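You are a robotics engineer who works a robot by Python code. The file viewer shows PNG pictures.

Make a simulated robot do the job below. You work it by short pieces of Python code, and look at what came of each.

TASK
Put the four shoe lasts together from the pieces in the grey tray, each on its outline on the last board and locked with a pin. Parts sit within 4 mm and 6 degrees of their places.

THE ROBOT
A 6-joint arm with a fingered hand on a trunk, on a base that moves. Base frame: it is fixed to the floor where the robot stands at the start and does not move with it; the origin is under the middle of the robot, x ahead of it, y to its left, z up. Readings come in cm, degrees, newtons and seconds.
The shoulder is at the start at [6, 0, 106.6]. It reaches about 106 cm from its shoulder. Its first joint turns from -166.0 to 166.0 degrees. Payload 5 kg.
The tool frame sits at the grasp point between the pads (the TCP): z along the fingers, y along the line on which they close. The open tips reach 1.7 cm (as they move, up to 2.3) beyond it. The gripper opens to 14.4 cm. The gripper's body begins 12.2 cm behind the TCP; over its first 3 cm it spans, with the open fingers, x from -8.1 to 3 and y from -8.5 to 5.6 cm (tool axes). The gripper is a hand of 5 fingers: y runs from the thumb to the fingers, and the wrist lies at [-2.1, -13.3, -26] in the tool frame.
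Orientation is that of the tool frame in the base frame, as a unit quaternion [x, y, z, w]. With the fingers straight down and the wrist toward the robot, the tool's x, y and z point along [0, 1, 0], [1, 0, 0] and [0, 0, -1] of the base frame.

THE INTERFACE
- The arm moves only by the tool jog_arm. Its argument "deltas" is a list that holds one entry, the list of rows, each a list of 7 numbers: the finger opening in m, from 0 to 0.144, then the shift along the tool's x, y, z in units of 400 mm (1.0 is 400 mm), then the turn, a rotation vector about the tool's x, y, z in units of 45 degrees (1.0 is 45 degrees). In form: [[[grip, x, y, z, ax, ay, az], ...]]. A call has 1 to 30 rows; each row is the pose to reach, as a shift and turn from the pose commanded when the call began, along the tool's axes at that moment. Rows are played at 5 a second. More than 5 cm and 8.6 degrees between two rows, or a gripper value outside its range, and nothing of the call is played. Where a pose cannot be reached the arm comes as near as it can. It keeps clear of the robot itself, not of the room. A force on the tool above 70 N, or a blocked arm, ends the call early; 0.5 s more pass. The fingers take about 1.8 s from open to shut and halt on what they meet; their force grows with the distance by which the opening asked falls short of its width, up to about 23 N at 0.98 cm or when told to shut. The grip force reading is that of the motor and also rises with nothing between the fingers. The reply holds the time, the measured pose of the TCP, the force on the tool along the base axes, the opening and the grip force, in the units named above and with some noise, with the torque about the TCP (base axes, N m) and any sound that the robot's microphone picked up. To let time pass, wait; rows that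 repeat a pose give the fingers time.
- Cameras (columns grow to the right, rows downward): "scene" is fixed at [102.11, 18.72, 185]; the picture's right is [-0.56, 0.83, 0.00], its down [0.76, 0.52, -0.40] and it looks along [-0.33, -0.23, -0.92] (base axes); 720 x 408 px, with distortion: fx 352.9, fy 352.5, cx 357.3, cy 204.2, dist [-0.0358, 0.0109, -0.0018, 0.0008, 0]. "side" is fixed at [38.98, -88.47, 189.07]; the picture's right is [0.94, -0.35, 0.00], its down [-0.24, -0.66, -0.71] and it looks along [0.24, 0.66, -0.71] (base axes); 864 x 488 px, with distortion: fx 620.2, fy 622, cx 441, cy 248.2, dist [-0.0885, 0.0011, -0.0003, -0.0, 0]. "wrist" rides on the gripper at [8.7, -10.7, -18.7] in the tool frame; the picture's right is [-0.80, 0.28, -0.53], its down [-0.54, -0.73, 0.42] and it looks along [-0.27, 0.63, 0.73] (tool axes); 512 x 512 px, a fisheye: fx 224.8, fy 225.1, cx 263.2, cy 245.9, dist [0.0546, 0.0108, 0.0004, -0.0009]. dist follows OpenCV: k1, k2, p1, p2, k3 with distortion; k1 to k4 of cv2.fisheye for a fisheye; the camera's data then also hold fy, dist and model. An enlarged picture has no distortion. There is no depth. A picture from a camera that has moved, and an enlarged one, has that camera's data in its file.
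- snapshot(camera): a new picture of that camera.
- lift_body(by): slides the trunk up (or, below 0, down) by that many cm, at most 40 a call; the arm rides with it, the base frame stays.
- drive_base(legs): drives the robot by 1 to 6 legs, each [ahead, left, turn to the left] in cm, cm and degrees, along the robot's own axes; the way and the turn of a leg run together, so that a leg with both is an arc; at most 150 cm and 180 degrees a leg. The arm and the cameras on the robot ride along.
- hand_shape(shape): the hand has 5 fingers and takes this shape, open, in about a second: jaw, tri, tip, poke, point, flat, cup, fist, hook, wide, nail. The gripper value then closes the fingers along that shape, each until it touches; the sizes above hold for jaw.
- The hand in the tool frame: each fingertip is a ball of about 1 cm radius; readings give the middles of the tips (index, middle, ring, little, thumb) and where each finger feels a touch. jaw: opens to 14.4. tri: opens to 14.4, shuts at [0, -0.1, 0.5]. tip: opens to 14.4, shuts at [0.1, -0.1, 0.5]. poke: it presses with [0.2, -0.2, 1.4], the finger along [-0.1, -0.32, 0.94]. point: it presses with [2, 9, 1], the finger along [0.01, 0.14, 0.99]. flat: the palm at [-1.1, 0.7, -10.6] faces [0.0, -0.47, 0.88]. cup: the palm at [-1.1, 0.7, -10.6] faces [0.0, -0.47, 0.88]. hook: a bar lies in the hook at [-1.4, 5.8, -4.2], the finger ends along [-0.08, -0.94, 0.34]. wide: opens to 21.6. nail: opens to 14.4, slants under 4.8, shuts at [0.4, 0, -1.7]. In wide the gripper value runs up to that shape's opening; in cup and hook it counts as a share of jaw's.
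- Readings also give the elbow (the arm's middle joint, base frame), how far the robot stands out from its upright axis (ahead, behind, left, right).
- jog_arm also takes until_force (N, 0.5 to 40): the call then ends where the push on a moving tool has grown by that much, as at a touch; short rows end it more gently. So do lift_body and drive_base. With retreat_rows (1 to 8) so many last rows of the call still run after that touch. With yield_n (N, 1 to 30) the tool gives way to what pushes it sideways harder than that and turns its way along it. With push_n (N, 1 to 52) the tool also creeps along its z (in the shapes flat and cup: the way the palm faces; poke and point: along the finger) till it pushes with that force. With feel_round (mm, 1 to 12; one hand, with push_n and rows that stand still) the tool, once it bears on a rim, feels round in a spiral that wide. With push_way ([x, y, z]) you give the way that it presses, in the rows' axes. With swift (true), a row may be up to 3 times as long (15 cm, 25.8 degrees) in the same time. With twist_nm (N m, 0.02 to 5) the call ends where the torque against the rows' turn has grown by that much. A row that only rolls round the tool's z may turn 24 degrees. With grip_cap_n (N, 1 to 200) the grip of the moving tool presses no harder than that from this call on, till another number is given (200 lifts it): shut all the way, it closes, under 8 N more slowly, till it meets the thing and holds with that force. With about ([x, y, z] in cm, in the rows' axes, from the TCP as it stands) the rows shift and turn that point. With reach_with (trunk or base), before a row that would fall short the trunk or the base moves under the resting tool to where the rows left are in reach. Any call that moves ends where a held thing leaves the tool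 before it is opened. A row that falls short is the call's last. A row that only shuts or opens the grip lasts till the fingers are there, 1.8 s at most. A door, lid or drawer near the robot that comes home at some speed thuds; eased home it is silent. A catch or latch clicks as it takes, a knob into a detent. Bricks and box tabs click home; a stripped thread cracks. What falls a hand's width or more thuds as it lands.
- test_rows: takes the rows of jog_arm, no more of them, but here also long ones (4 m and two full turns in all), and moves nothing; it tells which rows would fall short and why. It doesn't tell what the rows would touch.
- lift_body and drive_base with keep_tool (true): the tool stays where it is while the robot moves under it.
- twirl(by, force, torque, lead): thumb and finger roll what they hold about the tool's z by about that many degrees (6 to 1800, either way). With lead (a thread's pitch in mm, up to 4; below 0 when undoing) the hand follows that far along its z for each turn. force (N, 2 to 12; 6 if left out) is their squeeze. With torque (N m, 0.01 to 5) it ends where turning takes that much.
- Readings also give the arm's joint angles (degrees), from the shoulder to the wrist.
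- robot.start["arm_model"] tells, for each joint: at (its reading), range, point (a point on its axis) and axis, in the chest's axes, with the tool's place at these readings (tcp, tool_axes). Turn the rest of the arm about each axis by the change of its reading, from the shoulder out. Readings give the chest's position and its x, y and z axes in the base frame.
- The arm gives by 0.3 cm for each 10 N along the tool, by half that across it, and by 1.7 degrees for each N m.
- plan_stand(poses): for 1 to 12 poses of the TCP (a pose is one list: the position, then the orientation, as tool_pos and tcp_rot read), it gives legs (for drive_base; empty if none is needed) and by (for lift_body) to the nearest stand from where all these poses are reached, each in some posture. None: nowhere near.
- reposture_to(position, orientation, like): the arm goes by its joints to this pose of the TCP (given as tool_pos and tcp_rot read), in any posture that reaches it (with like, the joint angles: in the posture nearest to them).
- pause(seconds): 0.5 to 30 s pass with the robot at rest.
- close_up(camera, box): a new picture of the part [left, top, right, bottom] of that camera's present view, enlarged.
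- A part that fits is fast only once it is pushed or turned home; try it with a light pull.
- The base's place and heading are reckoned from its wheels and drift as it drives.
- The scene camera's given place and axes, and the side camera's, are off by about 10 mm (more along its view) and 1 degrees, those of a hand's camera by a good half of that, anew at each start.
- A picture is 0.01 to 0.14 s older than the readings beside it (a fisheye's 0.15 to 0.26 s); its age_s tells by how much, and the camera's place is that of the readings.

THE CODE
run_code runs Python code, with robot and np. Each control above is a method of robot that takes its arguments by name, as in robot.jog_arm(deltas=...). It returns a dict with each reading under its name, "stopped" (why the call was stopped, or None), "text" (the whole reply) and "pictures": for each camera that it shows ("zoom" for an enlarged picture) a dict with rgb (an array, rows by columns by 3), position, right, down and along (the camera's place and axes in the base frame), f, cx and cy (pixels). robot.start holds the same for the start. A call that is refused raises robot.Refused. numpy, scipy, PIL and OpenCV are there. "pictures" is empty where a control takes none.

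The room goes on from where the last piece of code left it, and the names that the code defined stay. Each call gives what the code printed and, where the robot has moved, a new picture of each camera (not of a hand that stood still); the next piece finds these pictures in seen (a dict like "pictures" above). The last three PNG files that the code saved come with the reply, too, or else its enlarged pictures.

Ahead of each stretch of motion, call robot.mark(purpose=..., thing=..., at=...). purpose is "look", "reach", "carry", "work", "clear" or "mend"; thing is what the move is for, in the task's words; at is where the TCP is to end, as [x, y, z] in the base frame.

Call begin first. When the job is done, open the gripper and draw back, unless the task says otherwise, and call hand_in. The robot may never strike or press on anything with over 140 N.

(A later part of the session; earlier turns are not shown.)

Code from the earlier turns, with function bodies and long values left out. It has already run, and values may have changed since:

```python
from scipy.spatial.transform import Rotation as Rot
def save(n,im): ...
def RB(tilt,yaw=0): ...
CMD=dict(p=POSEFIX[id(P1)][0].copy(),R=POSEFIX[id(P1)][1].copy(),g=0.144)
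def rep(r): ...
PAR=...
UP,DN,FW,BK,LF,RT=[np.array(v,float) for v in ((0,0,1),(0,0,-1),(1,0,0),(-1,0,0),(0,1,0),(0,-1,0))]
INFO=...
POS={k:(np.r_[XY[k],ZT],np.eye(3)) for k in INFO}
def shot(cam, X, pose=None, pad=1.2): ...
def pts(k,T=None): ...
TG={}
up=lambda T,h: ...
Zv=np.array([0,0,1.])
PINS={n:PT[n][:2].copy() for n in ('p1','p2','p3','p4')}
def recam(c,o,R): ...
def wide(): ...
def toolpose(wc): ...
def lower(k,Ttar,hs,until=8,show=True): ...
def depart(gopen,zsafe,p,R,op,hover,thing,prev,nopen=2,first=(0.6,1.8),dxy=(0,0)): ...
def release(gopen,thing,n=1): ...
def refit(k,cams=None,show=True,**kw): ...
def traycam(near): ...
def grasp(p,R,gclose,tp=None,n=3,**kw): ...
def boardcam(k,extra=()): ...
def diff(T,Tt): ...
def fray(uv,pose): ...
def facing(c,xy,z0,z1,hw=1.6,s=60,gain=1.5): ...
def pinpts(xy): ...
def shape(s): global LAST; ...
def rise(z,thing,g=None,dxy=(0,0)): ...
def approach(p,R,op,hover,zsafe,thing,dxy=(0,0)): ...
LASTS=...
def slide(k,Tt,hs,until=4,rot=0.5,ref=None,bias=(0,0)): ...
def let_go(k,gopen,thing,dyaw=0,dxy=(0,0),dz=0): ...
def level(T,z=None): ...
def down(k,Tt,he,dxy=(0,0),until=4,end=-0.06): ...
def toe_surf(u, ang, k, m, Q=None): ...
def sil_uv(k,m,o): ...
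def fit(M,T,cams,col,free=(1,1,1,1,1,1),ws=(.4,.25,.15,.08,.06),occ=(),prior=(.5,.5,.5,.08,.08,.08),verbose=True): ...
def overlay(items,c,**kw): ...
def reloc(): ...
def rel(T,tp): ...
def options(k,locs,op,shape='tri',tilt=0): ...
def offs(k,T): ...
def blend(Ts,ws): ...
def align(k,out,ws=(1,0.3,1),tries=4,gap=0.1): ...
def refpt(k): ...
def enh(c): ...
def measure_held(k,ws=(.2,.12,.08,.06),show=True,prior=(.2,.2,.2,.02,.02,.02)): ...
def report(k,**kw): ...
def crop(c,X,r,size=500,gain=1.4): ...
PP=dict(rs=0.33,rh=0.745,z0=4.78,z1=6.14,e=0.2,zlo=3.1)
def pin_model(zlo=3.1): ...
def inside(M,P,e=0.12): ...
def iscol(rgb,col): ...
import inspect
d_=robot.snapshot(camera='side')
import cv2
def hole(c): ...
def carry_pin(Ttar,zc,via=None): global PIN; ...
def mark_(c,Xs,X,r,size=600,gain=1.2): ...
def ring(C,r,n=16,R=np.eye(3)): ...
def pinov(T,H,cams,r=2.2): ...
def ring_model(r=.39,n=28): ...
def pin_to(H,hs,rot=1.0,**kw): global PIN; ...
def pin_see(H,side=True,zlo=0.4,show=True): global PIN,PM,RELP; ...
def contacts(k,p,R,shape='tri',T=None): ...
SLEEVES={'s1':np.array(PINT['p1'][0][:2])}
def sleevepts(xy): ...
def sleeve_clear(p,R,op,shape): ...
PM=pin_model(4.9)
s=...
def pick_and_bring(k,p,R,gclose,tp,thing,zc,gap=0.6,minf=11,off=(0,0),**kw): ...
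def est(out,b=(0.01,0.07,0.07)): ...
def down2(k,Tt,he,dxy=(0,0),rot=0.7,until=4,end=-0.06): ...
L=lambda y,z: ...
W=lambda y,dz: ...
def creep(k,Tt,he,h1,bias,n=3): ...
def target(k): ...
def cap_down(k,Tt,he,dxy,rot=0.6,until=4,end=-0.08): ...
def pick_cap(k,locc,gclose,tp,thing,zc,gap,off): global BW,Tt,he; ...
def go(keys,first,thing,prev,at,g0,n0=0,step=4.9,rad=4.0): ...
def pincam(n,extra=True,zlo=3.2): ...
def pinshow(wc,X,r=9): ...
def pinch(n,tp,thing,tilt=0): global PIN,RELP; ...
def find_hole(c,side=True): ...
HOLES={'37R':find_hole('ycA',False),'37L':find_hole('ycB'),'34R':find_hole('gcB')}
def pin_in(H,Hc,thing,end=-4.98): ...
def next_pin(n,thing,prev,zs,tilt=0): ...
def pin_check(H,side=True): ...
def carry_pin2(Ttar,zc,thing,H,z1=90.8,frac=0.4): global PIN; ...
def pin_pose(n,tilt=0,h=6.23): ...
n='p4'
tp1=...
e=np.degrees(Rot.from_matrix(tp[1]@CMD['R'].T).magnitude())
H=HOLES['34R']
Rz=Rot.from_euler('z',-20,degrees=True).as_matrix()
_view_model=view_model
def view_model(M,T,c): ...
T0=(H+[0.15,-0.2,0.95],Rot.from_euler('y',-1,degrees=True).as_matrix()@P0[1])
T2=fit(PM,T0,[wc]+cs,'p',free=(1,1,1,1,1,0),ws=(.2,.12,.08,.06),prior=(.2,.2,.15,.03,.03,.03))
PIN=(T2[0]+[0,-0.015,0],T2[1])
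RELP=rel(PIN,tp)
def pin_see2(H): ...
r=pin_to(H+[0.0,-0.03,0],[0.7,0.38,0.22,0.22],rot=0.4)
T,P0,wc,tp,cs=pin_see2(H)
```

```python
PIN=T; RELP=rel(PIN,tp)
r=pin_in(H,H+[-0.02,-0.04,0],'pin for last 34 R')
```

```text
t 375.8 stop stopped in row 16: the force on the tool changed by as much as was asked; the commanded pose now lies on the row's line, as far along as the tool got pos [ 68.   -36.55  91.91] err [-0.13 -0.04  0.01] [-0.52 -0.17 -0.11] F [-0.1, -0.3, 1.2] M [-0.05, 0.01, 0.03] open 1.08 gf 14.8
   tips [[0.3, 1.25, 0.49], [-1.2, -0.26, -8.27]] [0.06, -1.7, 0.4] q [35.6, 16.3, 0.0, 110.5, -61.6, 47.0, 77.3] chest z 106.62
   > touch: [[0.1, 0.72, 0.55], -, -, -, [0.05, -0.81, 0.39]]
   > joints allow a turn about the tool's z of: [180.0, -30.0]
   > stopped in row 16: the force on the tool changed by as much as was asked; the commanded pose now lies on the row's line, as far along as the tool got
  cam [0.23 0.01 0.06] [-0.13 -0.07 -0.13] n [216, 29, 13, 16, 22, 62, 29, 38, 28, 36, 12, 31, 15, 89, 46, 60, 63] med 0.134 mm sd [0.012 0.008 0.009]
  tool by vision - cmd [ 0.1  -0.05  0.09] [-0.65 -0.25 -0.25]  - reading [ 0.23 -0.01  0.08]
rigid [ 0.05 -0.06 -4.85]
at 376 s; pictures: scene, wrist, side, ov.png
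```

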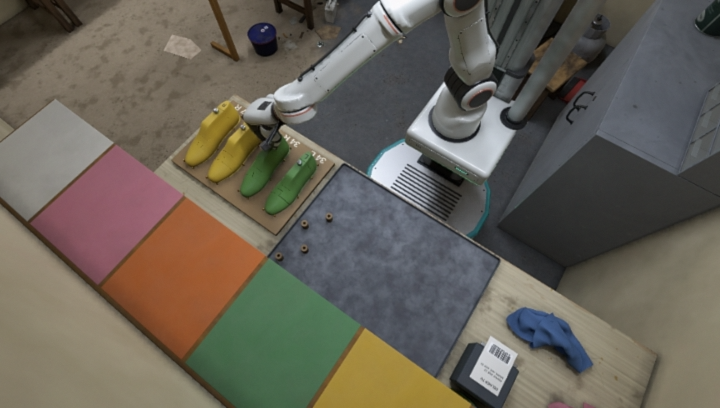

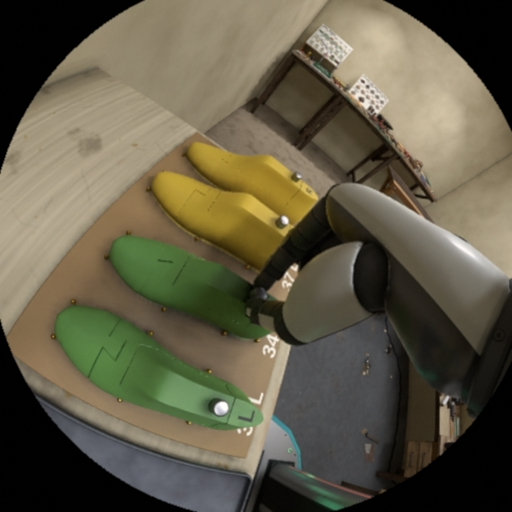

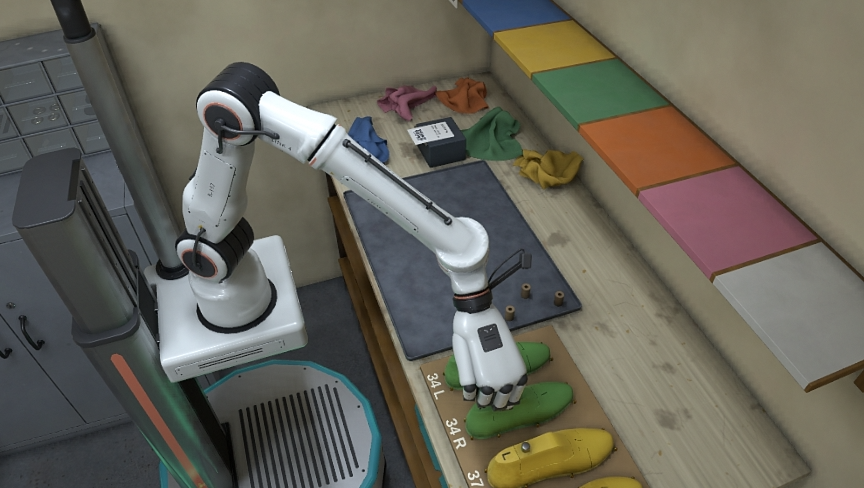

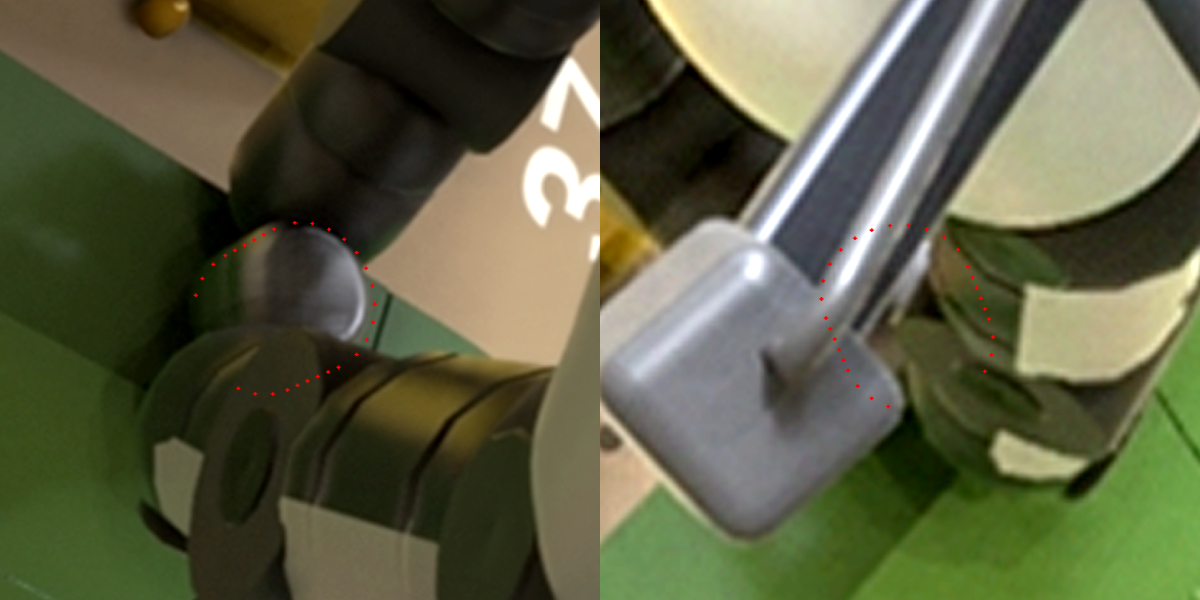

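```python
a=CMD['p'].copy(); e=np.array([68.0,-4.0,104.0])
r=release(0.028,'pin for last 34 R')
r=go([(np.r_[a[:2],98.5],CMD['R'],0.04),(e,RB(0),0.12)],(0.6,1.8),('clear','shoe lasts'),('clear','shoe lasts'),e,0.028,rad=3.0)
allp=np.vstack([pts(j) for j in POS])
cS=shot('scene',allp,pad=2.5); cD=shot('side',allp,pad=2.5)
X=np.array([75,-41.5,86.])
save('fs',mark_(cS,[],X,27,size=1300)); save('fd',mark_(cD,[],X+[0,4,0],22,size=1300))
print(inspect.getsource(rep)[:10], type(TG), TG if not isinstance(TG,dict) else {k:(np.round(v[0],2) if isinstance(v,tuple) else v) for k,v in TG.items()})
```

```text
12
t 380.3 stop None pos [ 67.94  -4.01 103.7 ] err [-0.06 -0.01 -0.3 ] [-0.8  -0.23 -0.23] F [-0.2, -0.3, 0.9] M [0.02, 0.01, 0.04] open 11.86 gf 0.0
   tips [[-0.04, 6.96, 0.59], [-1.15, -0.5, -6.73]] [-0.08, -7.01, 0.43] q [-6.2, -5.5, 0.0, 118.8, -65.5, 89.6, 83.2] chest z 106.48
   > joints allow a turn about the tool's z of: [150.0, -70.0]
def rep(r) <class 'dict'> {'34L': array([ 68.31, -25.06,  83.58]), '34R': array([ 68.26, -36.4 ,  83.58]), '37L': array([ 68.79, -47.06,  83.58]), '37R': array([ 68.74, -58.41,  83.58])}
at 380 s; pictures: scene, wrist, side, fs.png, fd.png
```

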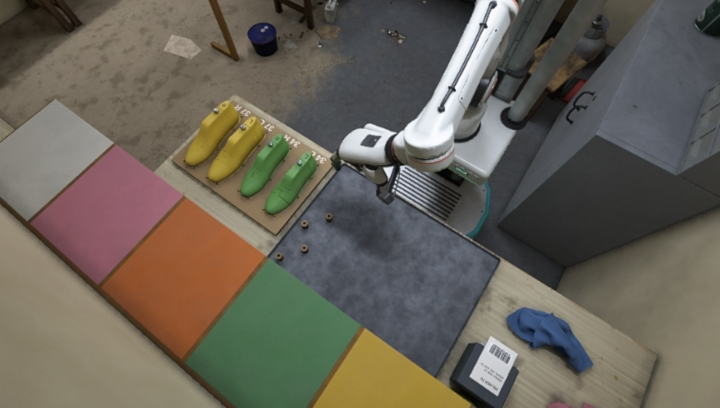

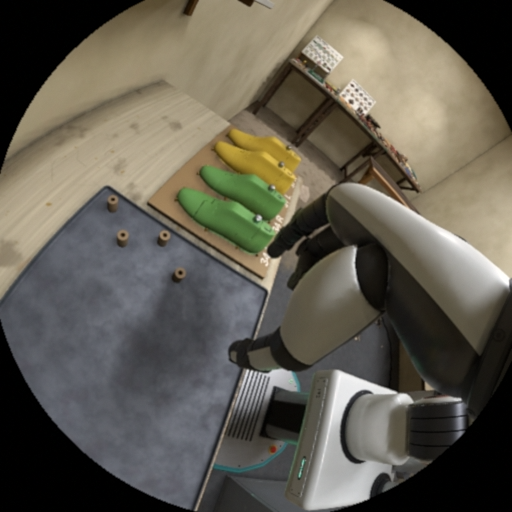

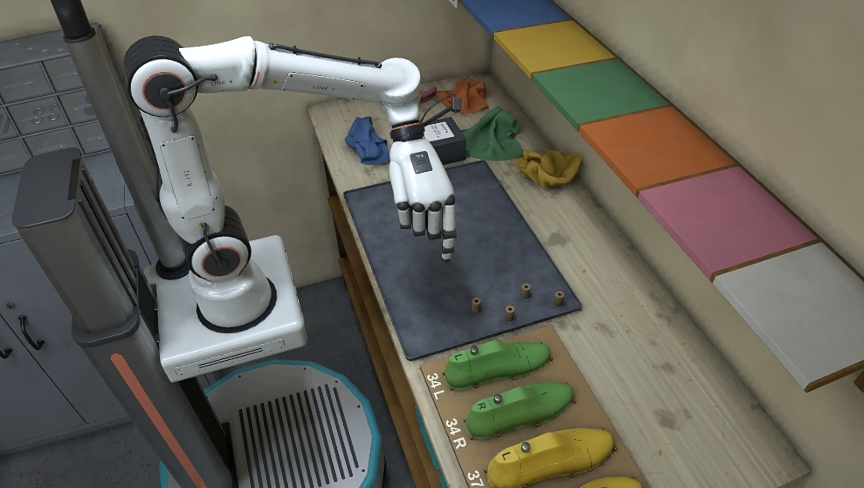

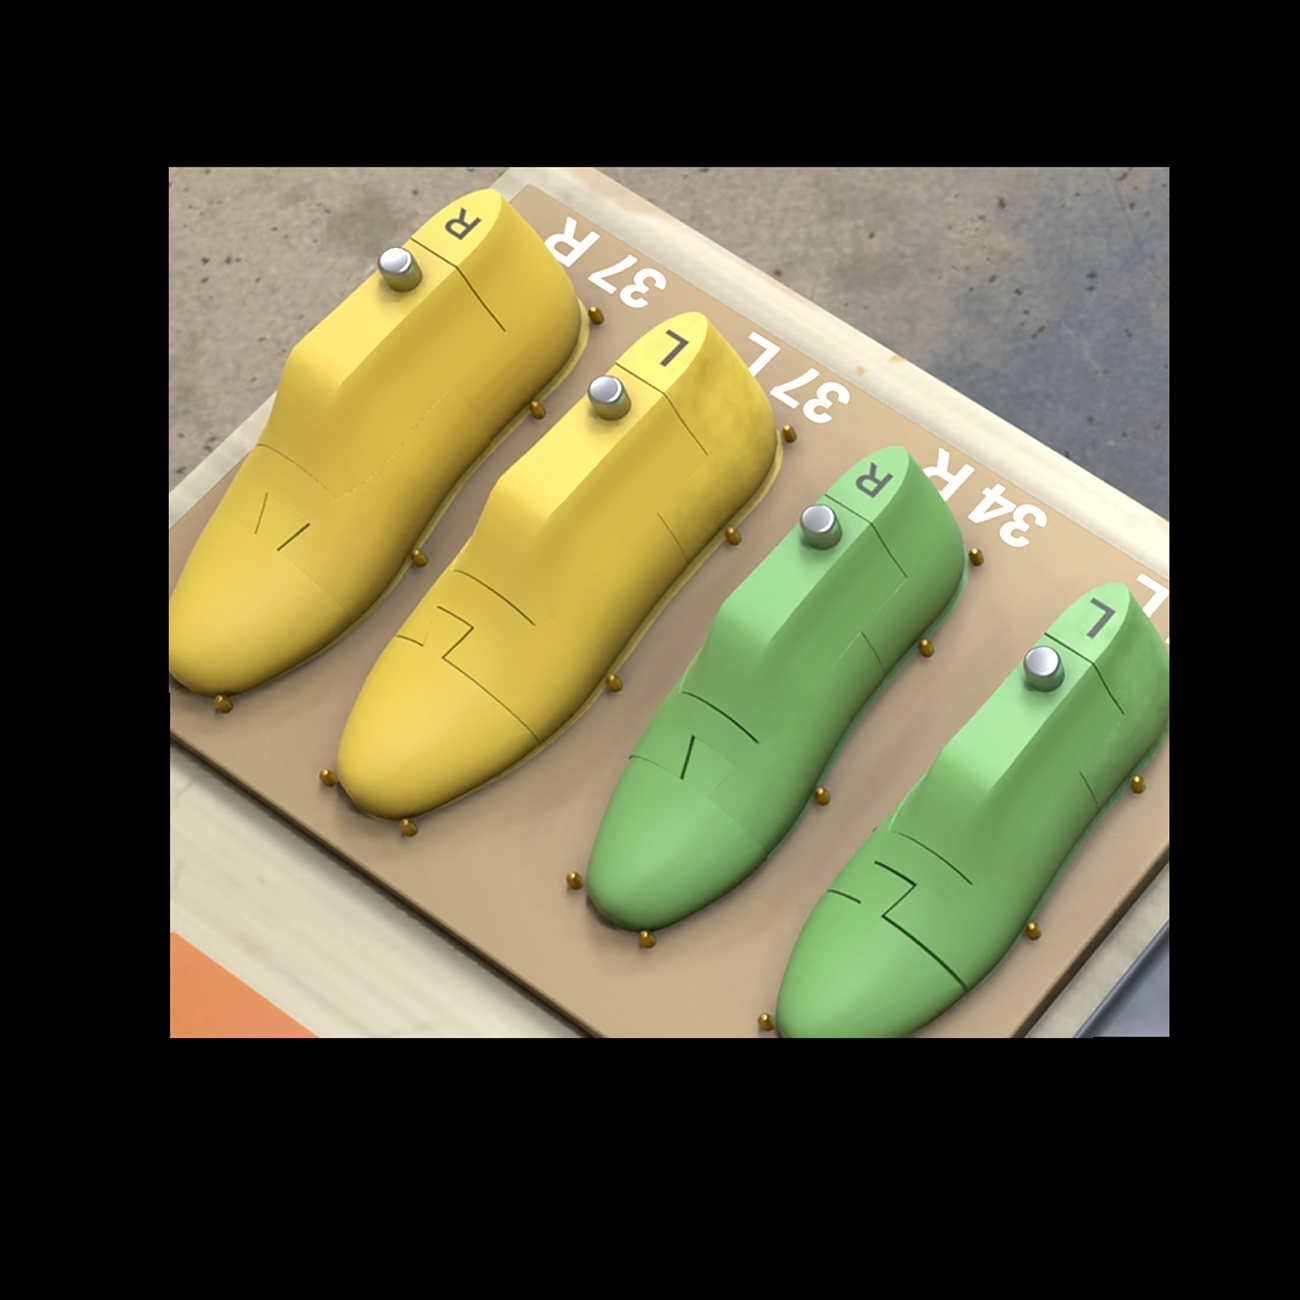

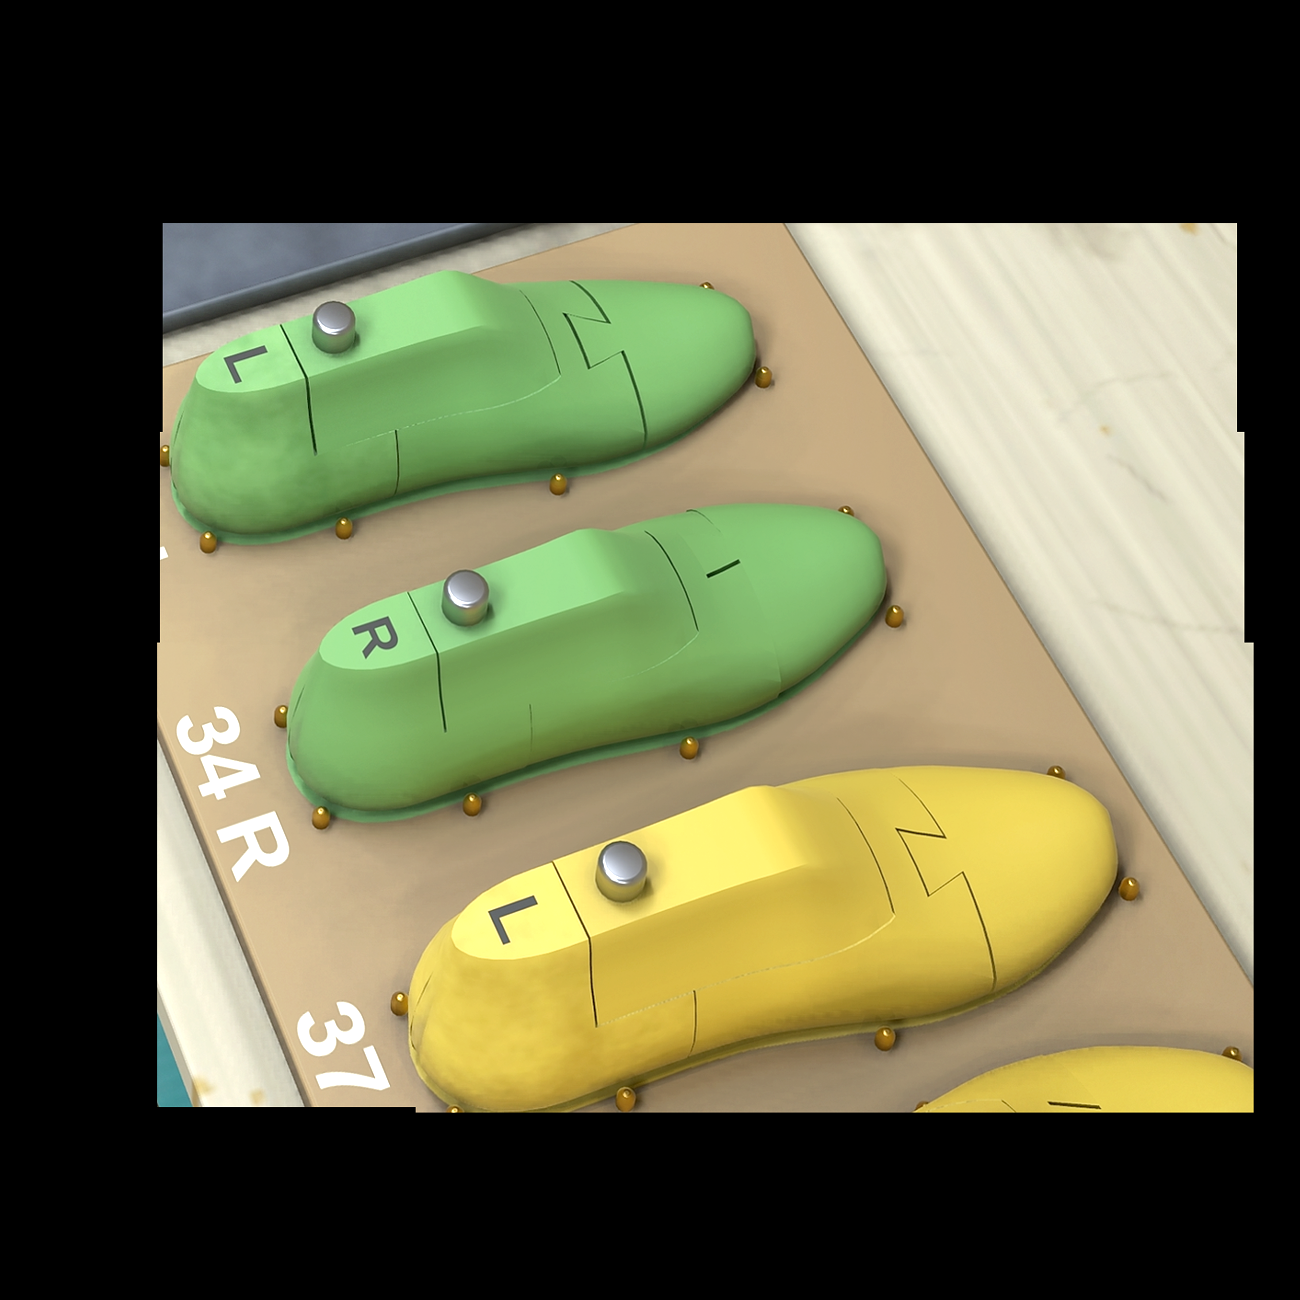

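```python
import io,contextlib
for n_,(h,m_,t,c) in LASTS.items():
    kk=INFO[h][1]; o=TG[n_]; nom={h:o,m_:o+[PAR['xf']*kk+.05,0,0],t:o+[(PAR['xf']+PAR['Lm'])*kk+.1,0,0],c:o+[0,0,PAR['hs']*kk]}
    for j in (h,m_,t,c):
        cs=[shot('scene',pts(j))]+([shot('side',pts(j))] if n_!='37R' else [])
        with contextlib.redirect_stdout(io.StringIO()):
            T_,_=refit(j,cs,free=(1,1,0 if n_=='37R' else 1,0,0,1),ws=(.12,.08,.06),prior=(.1,.1,.05,.02,.02,.02))
        print(n_,j,'mm',((T_[0]-nom[j])*10).round(1),'yaw',round(Rot.from_matrix(T_[1]).as_euler('xyz',degrees=True)[2],1))
    Hh=hole(c); cs=[shot('scene',[Hh],pad=3)]+([shot('side',[Hh],pad=3)] if n_!='37R' else [])
    Tp=fit(pin_model(4.9),(Hh-4.78*Zv,np.eye(3)),cs,'p',free=(1,1,1,0,0,0) if n_!='37R' else (1,0,1,0,0,0),ws=(.2,.12,.06),prior=(.1,.1,.3,.02,.02,.02),verbose=False)
    print(n_,'pin mm',((Tp[0]+4.78*Zv-Hh)*10).round(1))
s=robot.snapshot(camera='scene')['pictures']['scene']['rgb']; d_=robot.snapshot(camera='side')['pictures']['side']['rgb']
s0=robot.start['pictures']['scene']['rgb']; d0=robot.start['pictures']['side']['rgb']
save('cmp',np.vstack([np.hstack([cv2.resize(x,(864,488)) for x in (s0,s)]),np.hstack([d0,d_])]))
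```

```text
Traceback (most recent call last):
  File "code155", line 3, in <module>
    kk=INFO[h][1]; o=TG[n_]; nom={h:o,m_:o+[PAR['xf']*kk+.05,0,0],t:o+[(PAR['xf']+PAR['Lm'])*kk+.1,0,0],c:o+[0,0,PAR['hs']*kk]}
                                         ~^~~~~~~~~~~~~~~~~~~~~~~
TypeError: can only concatenate tuple (not "list") to tuple
at 380 s; pictures: none, as the robot has not moved
```

```python
for n_,(h,m_,t,c) in LASTS.items():
    kk=INFO[h][1]; o=np.array(TG[n_][0] if isinstance(TG[n_],tuple) else TG[n_]); nom={h:o,m_:o+[PAR['xf']*kk+.05,0,0],t:o+[(PAR['xf']+PAR['Lm'])*kk+.1,0,0],c:o+[0,0,PAR['hs']*kk]}
    for j in (h,m_,t,c):
        cs=[shot('scene',pts(j))]+([shot('side',pts(j))] if n_!='37R' else [])
        with contextlib.redirect_stdout(io.StringIO()):
            T_,_=refit(j,cs,free=(1,1,0 if n_=='37R' else 1,0,0,1),ws=(.12,.08,.06),prior=(.1,.1,.05,.02,.02,.02))
        print(n_,j,'mm',((T_[0]-nom[j])*10).round(1),'yaw',round(Rot.from_matrix(T_[1]).as_euler('xyz',degrees=True)[2],1))
    Hh=hole(c); cs=[shot('scene',[Hh],pad=3)]+([shot('side',[Hh],pad=3)] if n_!='37R' else [])
    Tp=fit(pin_model(4.9),(Hh-4.78*Zv,np.eye(3)),cs,'p',free=(1,1,1,0,0,0) if n_!='37R' else (1,0,1,0,0,0),ws=(.2,.12,.06),prior=(.1,.1,.3,.02,.02,.02),verbose=False)
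    print(n_,'pin mm',((Tp[0]+4.78*Zv-Hh)*10).round(1))
s=robot.snapshot(camera='scene')['pictures']['scene']['rgb']; d_=robot.snapshot(camera='side')['pictures']['side']['rgb']
s0=robot.start['pictures']['scene']['rgb']; d0=robot.start['pictures']['side']['rgb']
save('cmp',np.vstack([np.hstack([cv2.resize(x,(864,488)) for x in (s0,s)]),np.hstack([d0,d_])]))
```

```text
34L ghL mm [-0.5 -0.2 -0.2] yaw -1.1
34L gmB mm [-0.5  0.1 -0.2] yaw 0.1
34L gtB mm [ 0.3  0.2 -0.2] yaw -0.1
34L gcA mm [-1.   0.3 -0.2] yaw 0.7
34L pin mm [ 1.2  0.8 -1.8]
34R ghR mm [-0.1 -0.2 -0.3] yaw -1.3
34R gmA mm [ 0.1  0.8 -0.2] yaw -0.1
34R gtA mm [-0.5  1.3 -0.3] yaw -0.5
34R gcB mm [ 0.6  0.3 -0.2] yaw 0.5
34R pin mm [ 0.4  0.5 -1.7]
37L yhL mm [-1.3 -0.2  0.2] yaw -0.8
37L ymB mm [-1.1 -0.2  0.6] yaw 0.0
37L ytA mm [-0.7 -0.1 -0.2] yaw 0.3
37L ycB mm [-0.8  0.6  0.2] yaw 0.2
37L pin mm [ 0.6  0.3 -1.7]
37R yhR mm [0.7 0.4 0. ] yaw -0.0
37R ymA mm [1.2 1.8 0. ] yaw -0.6
37R ytB mm [0.6 0.2 0. ] yaw 0.0
37R ycA mm [1.6 0.4 0. ] yaw -0.1
37R pin mm [ 0.4  0.  -1.9]
at 380 s; pictures: cmp.png
```

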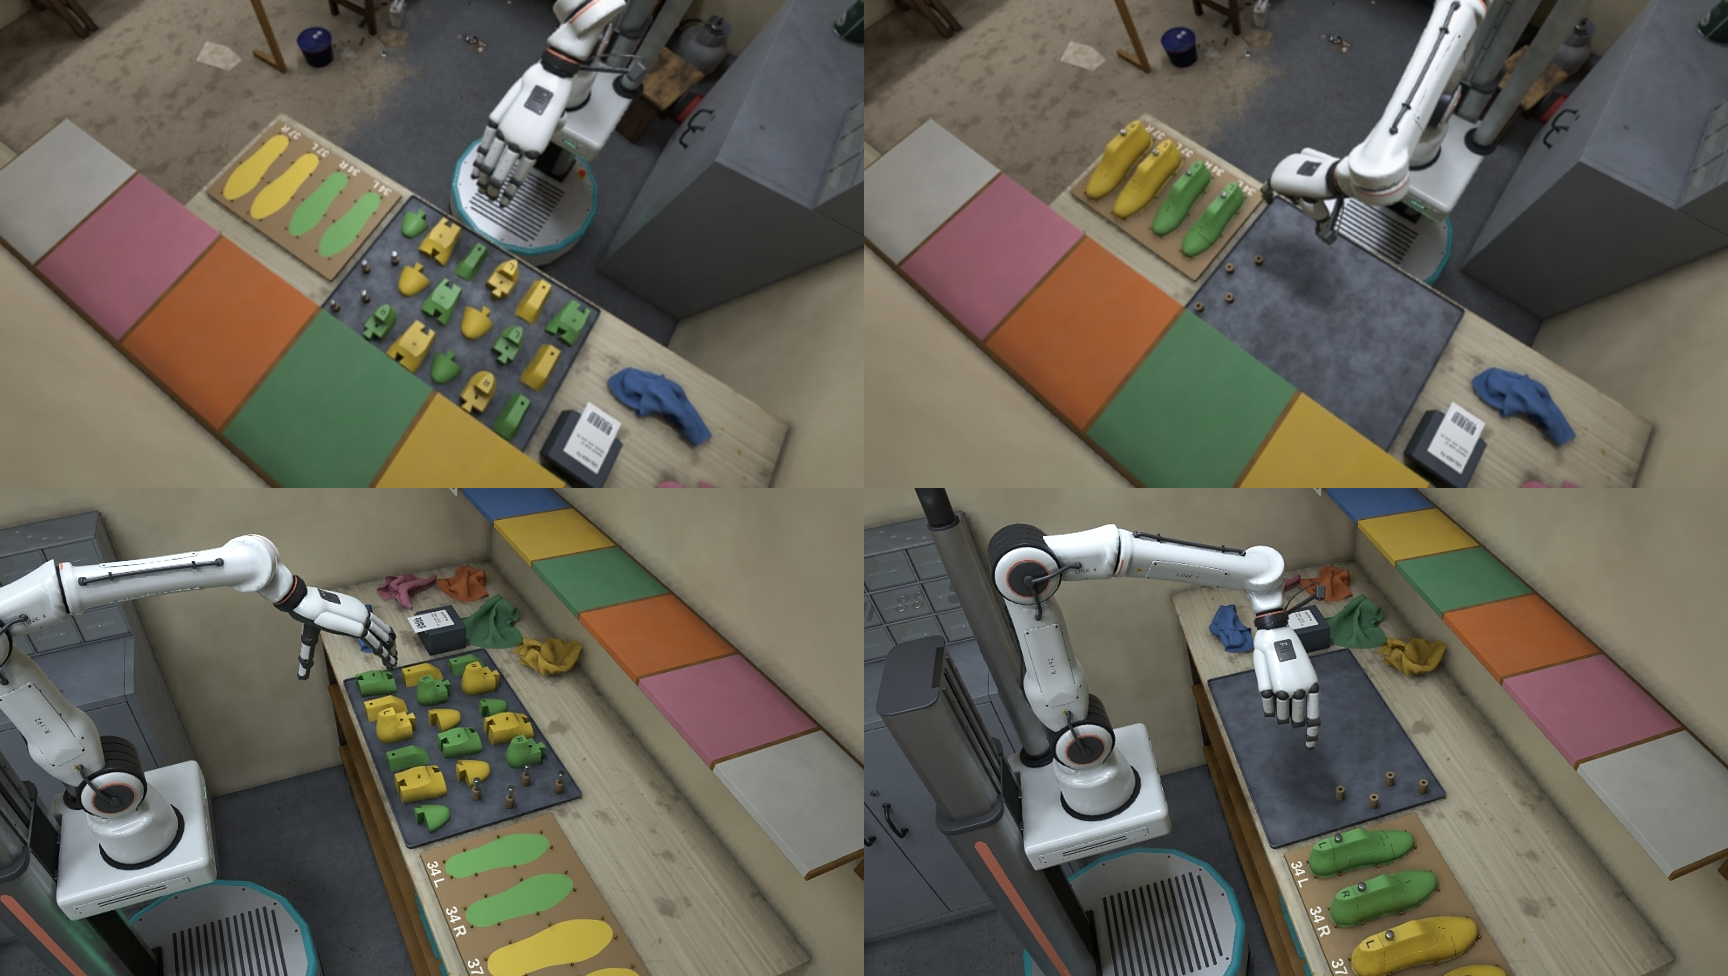

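Request:
hand_in()

```text
Handed in.
```

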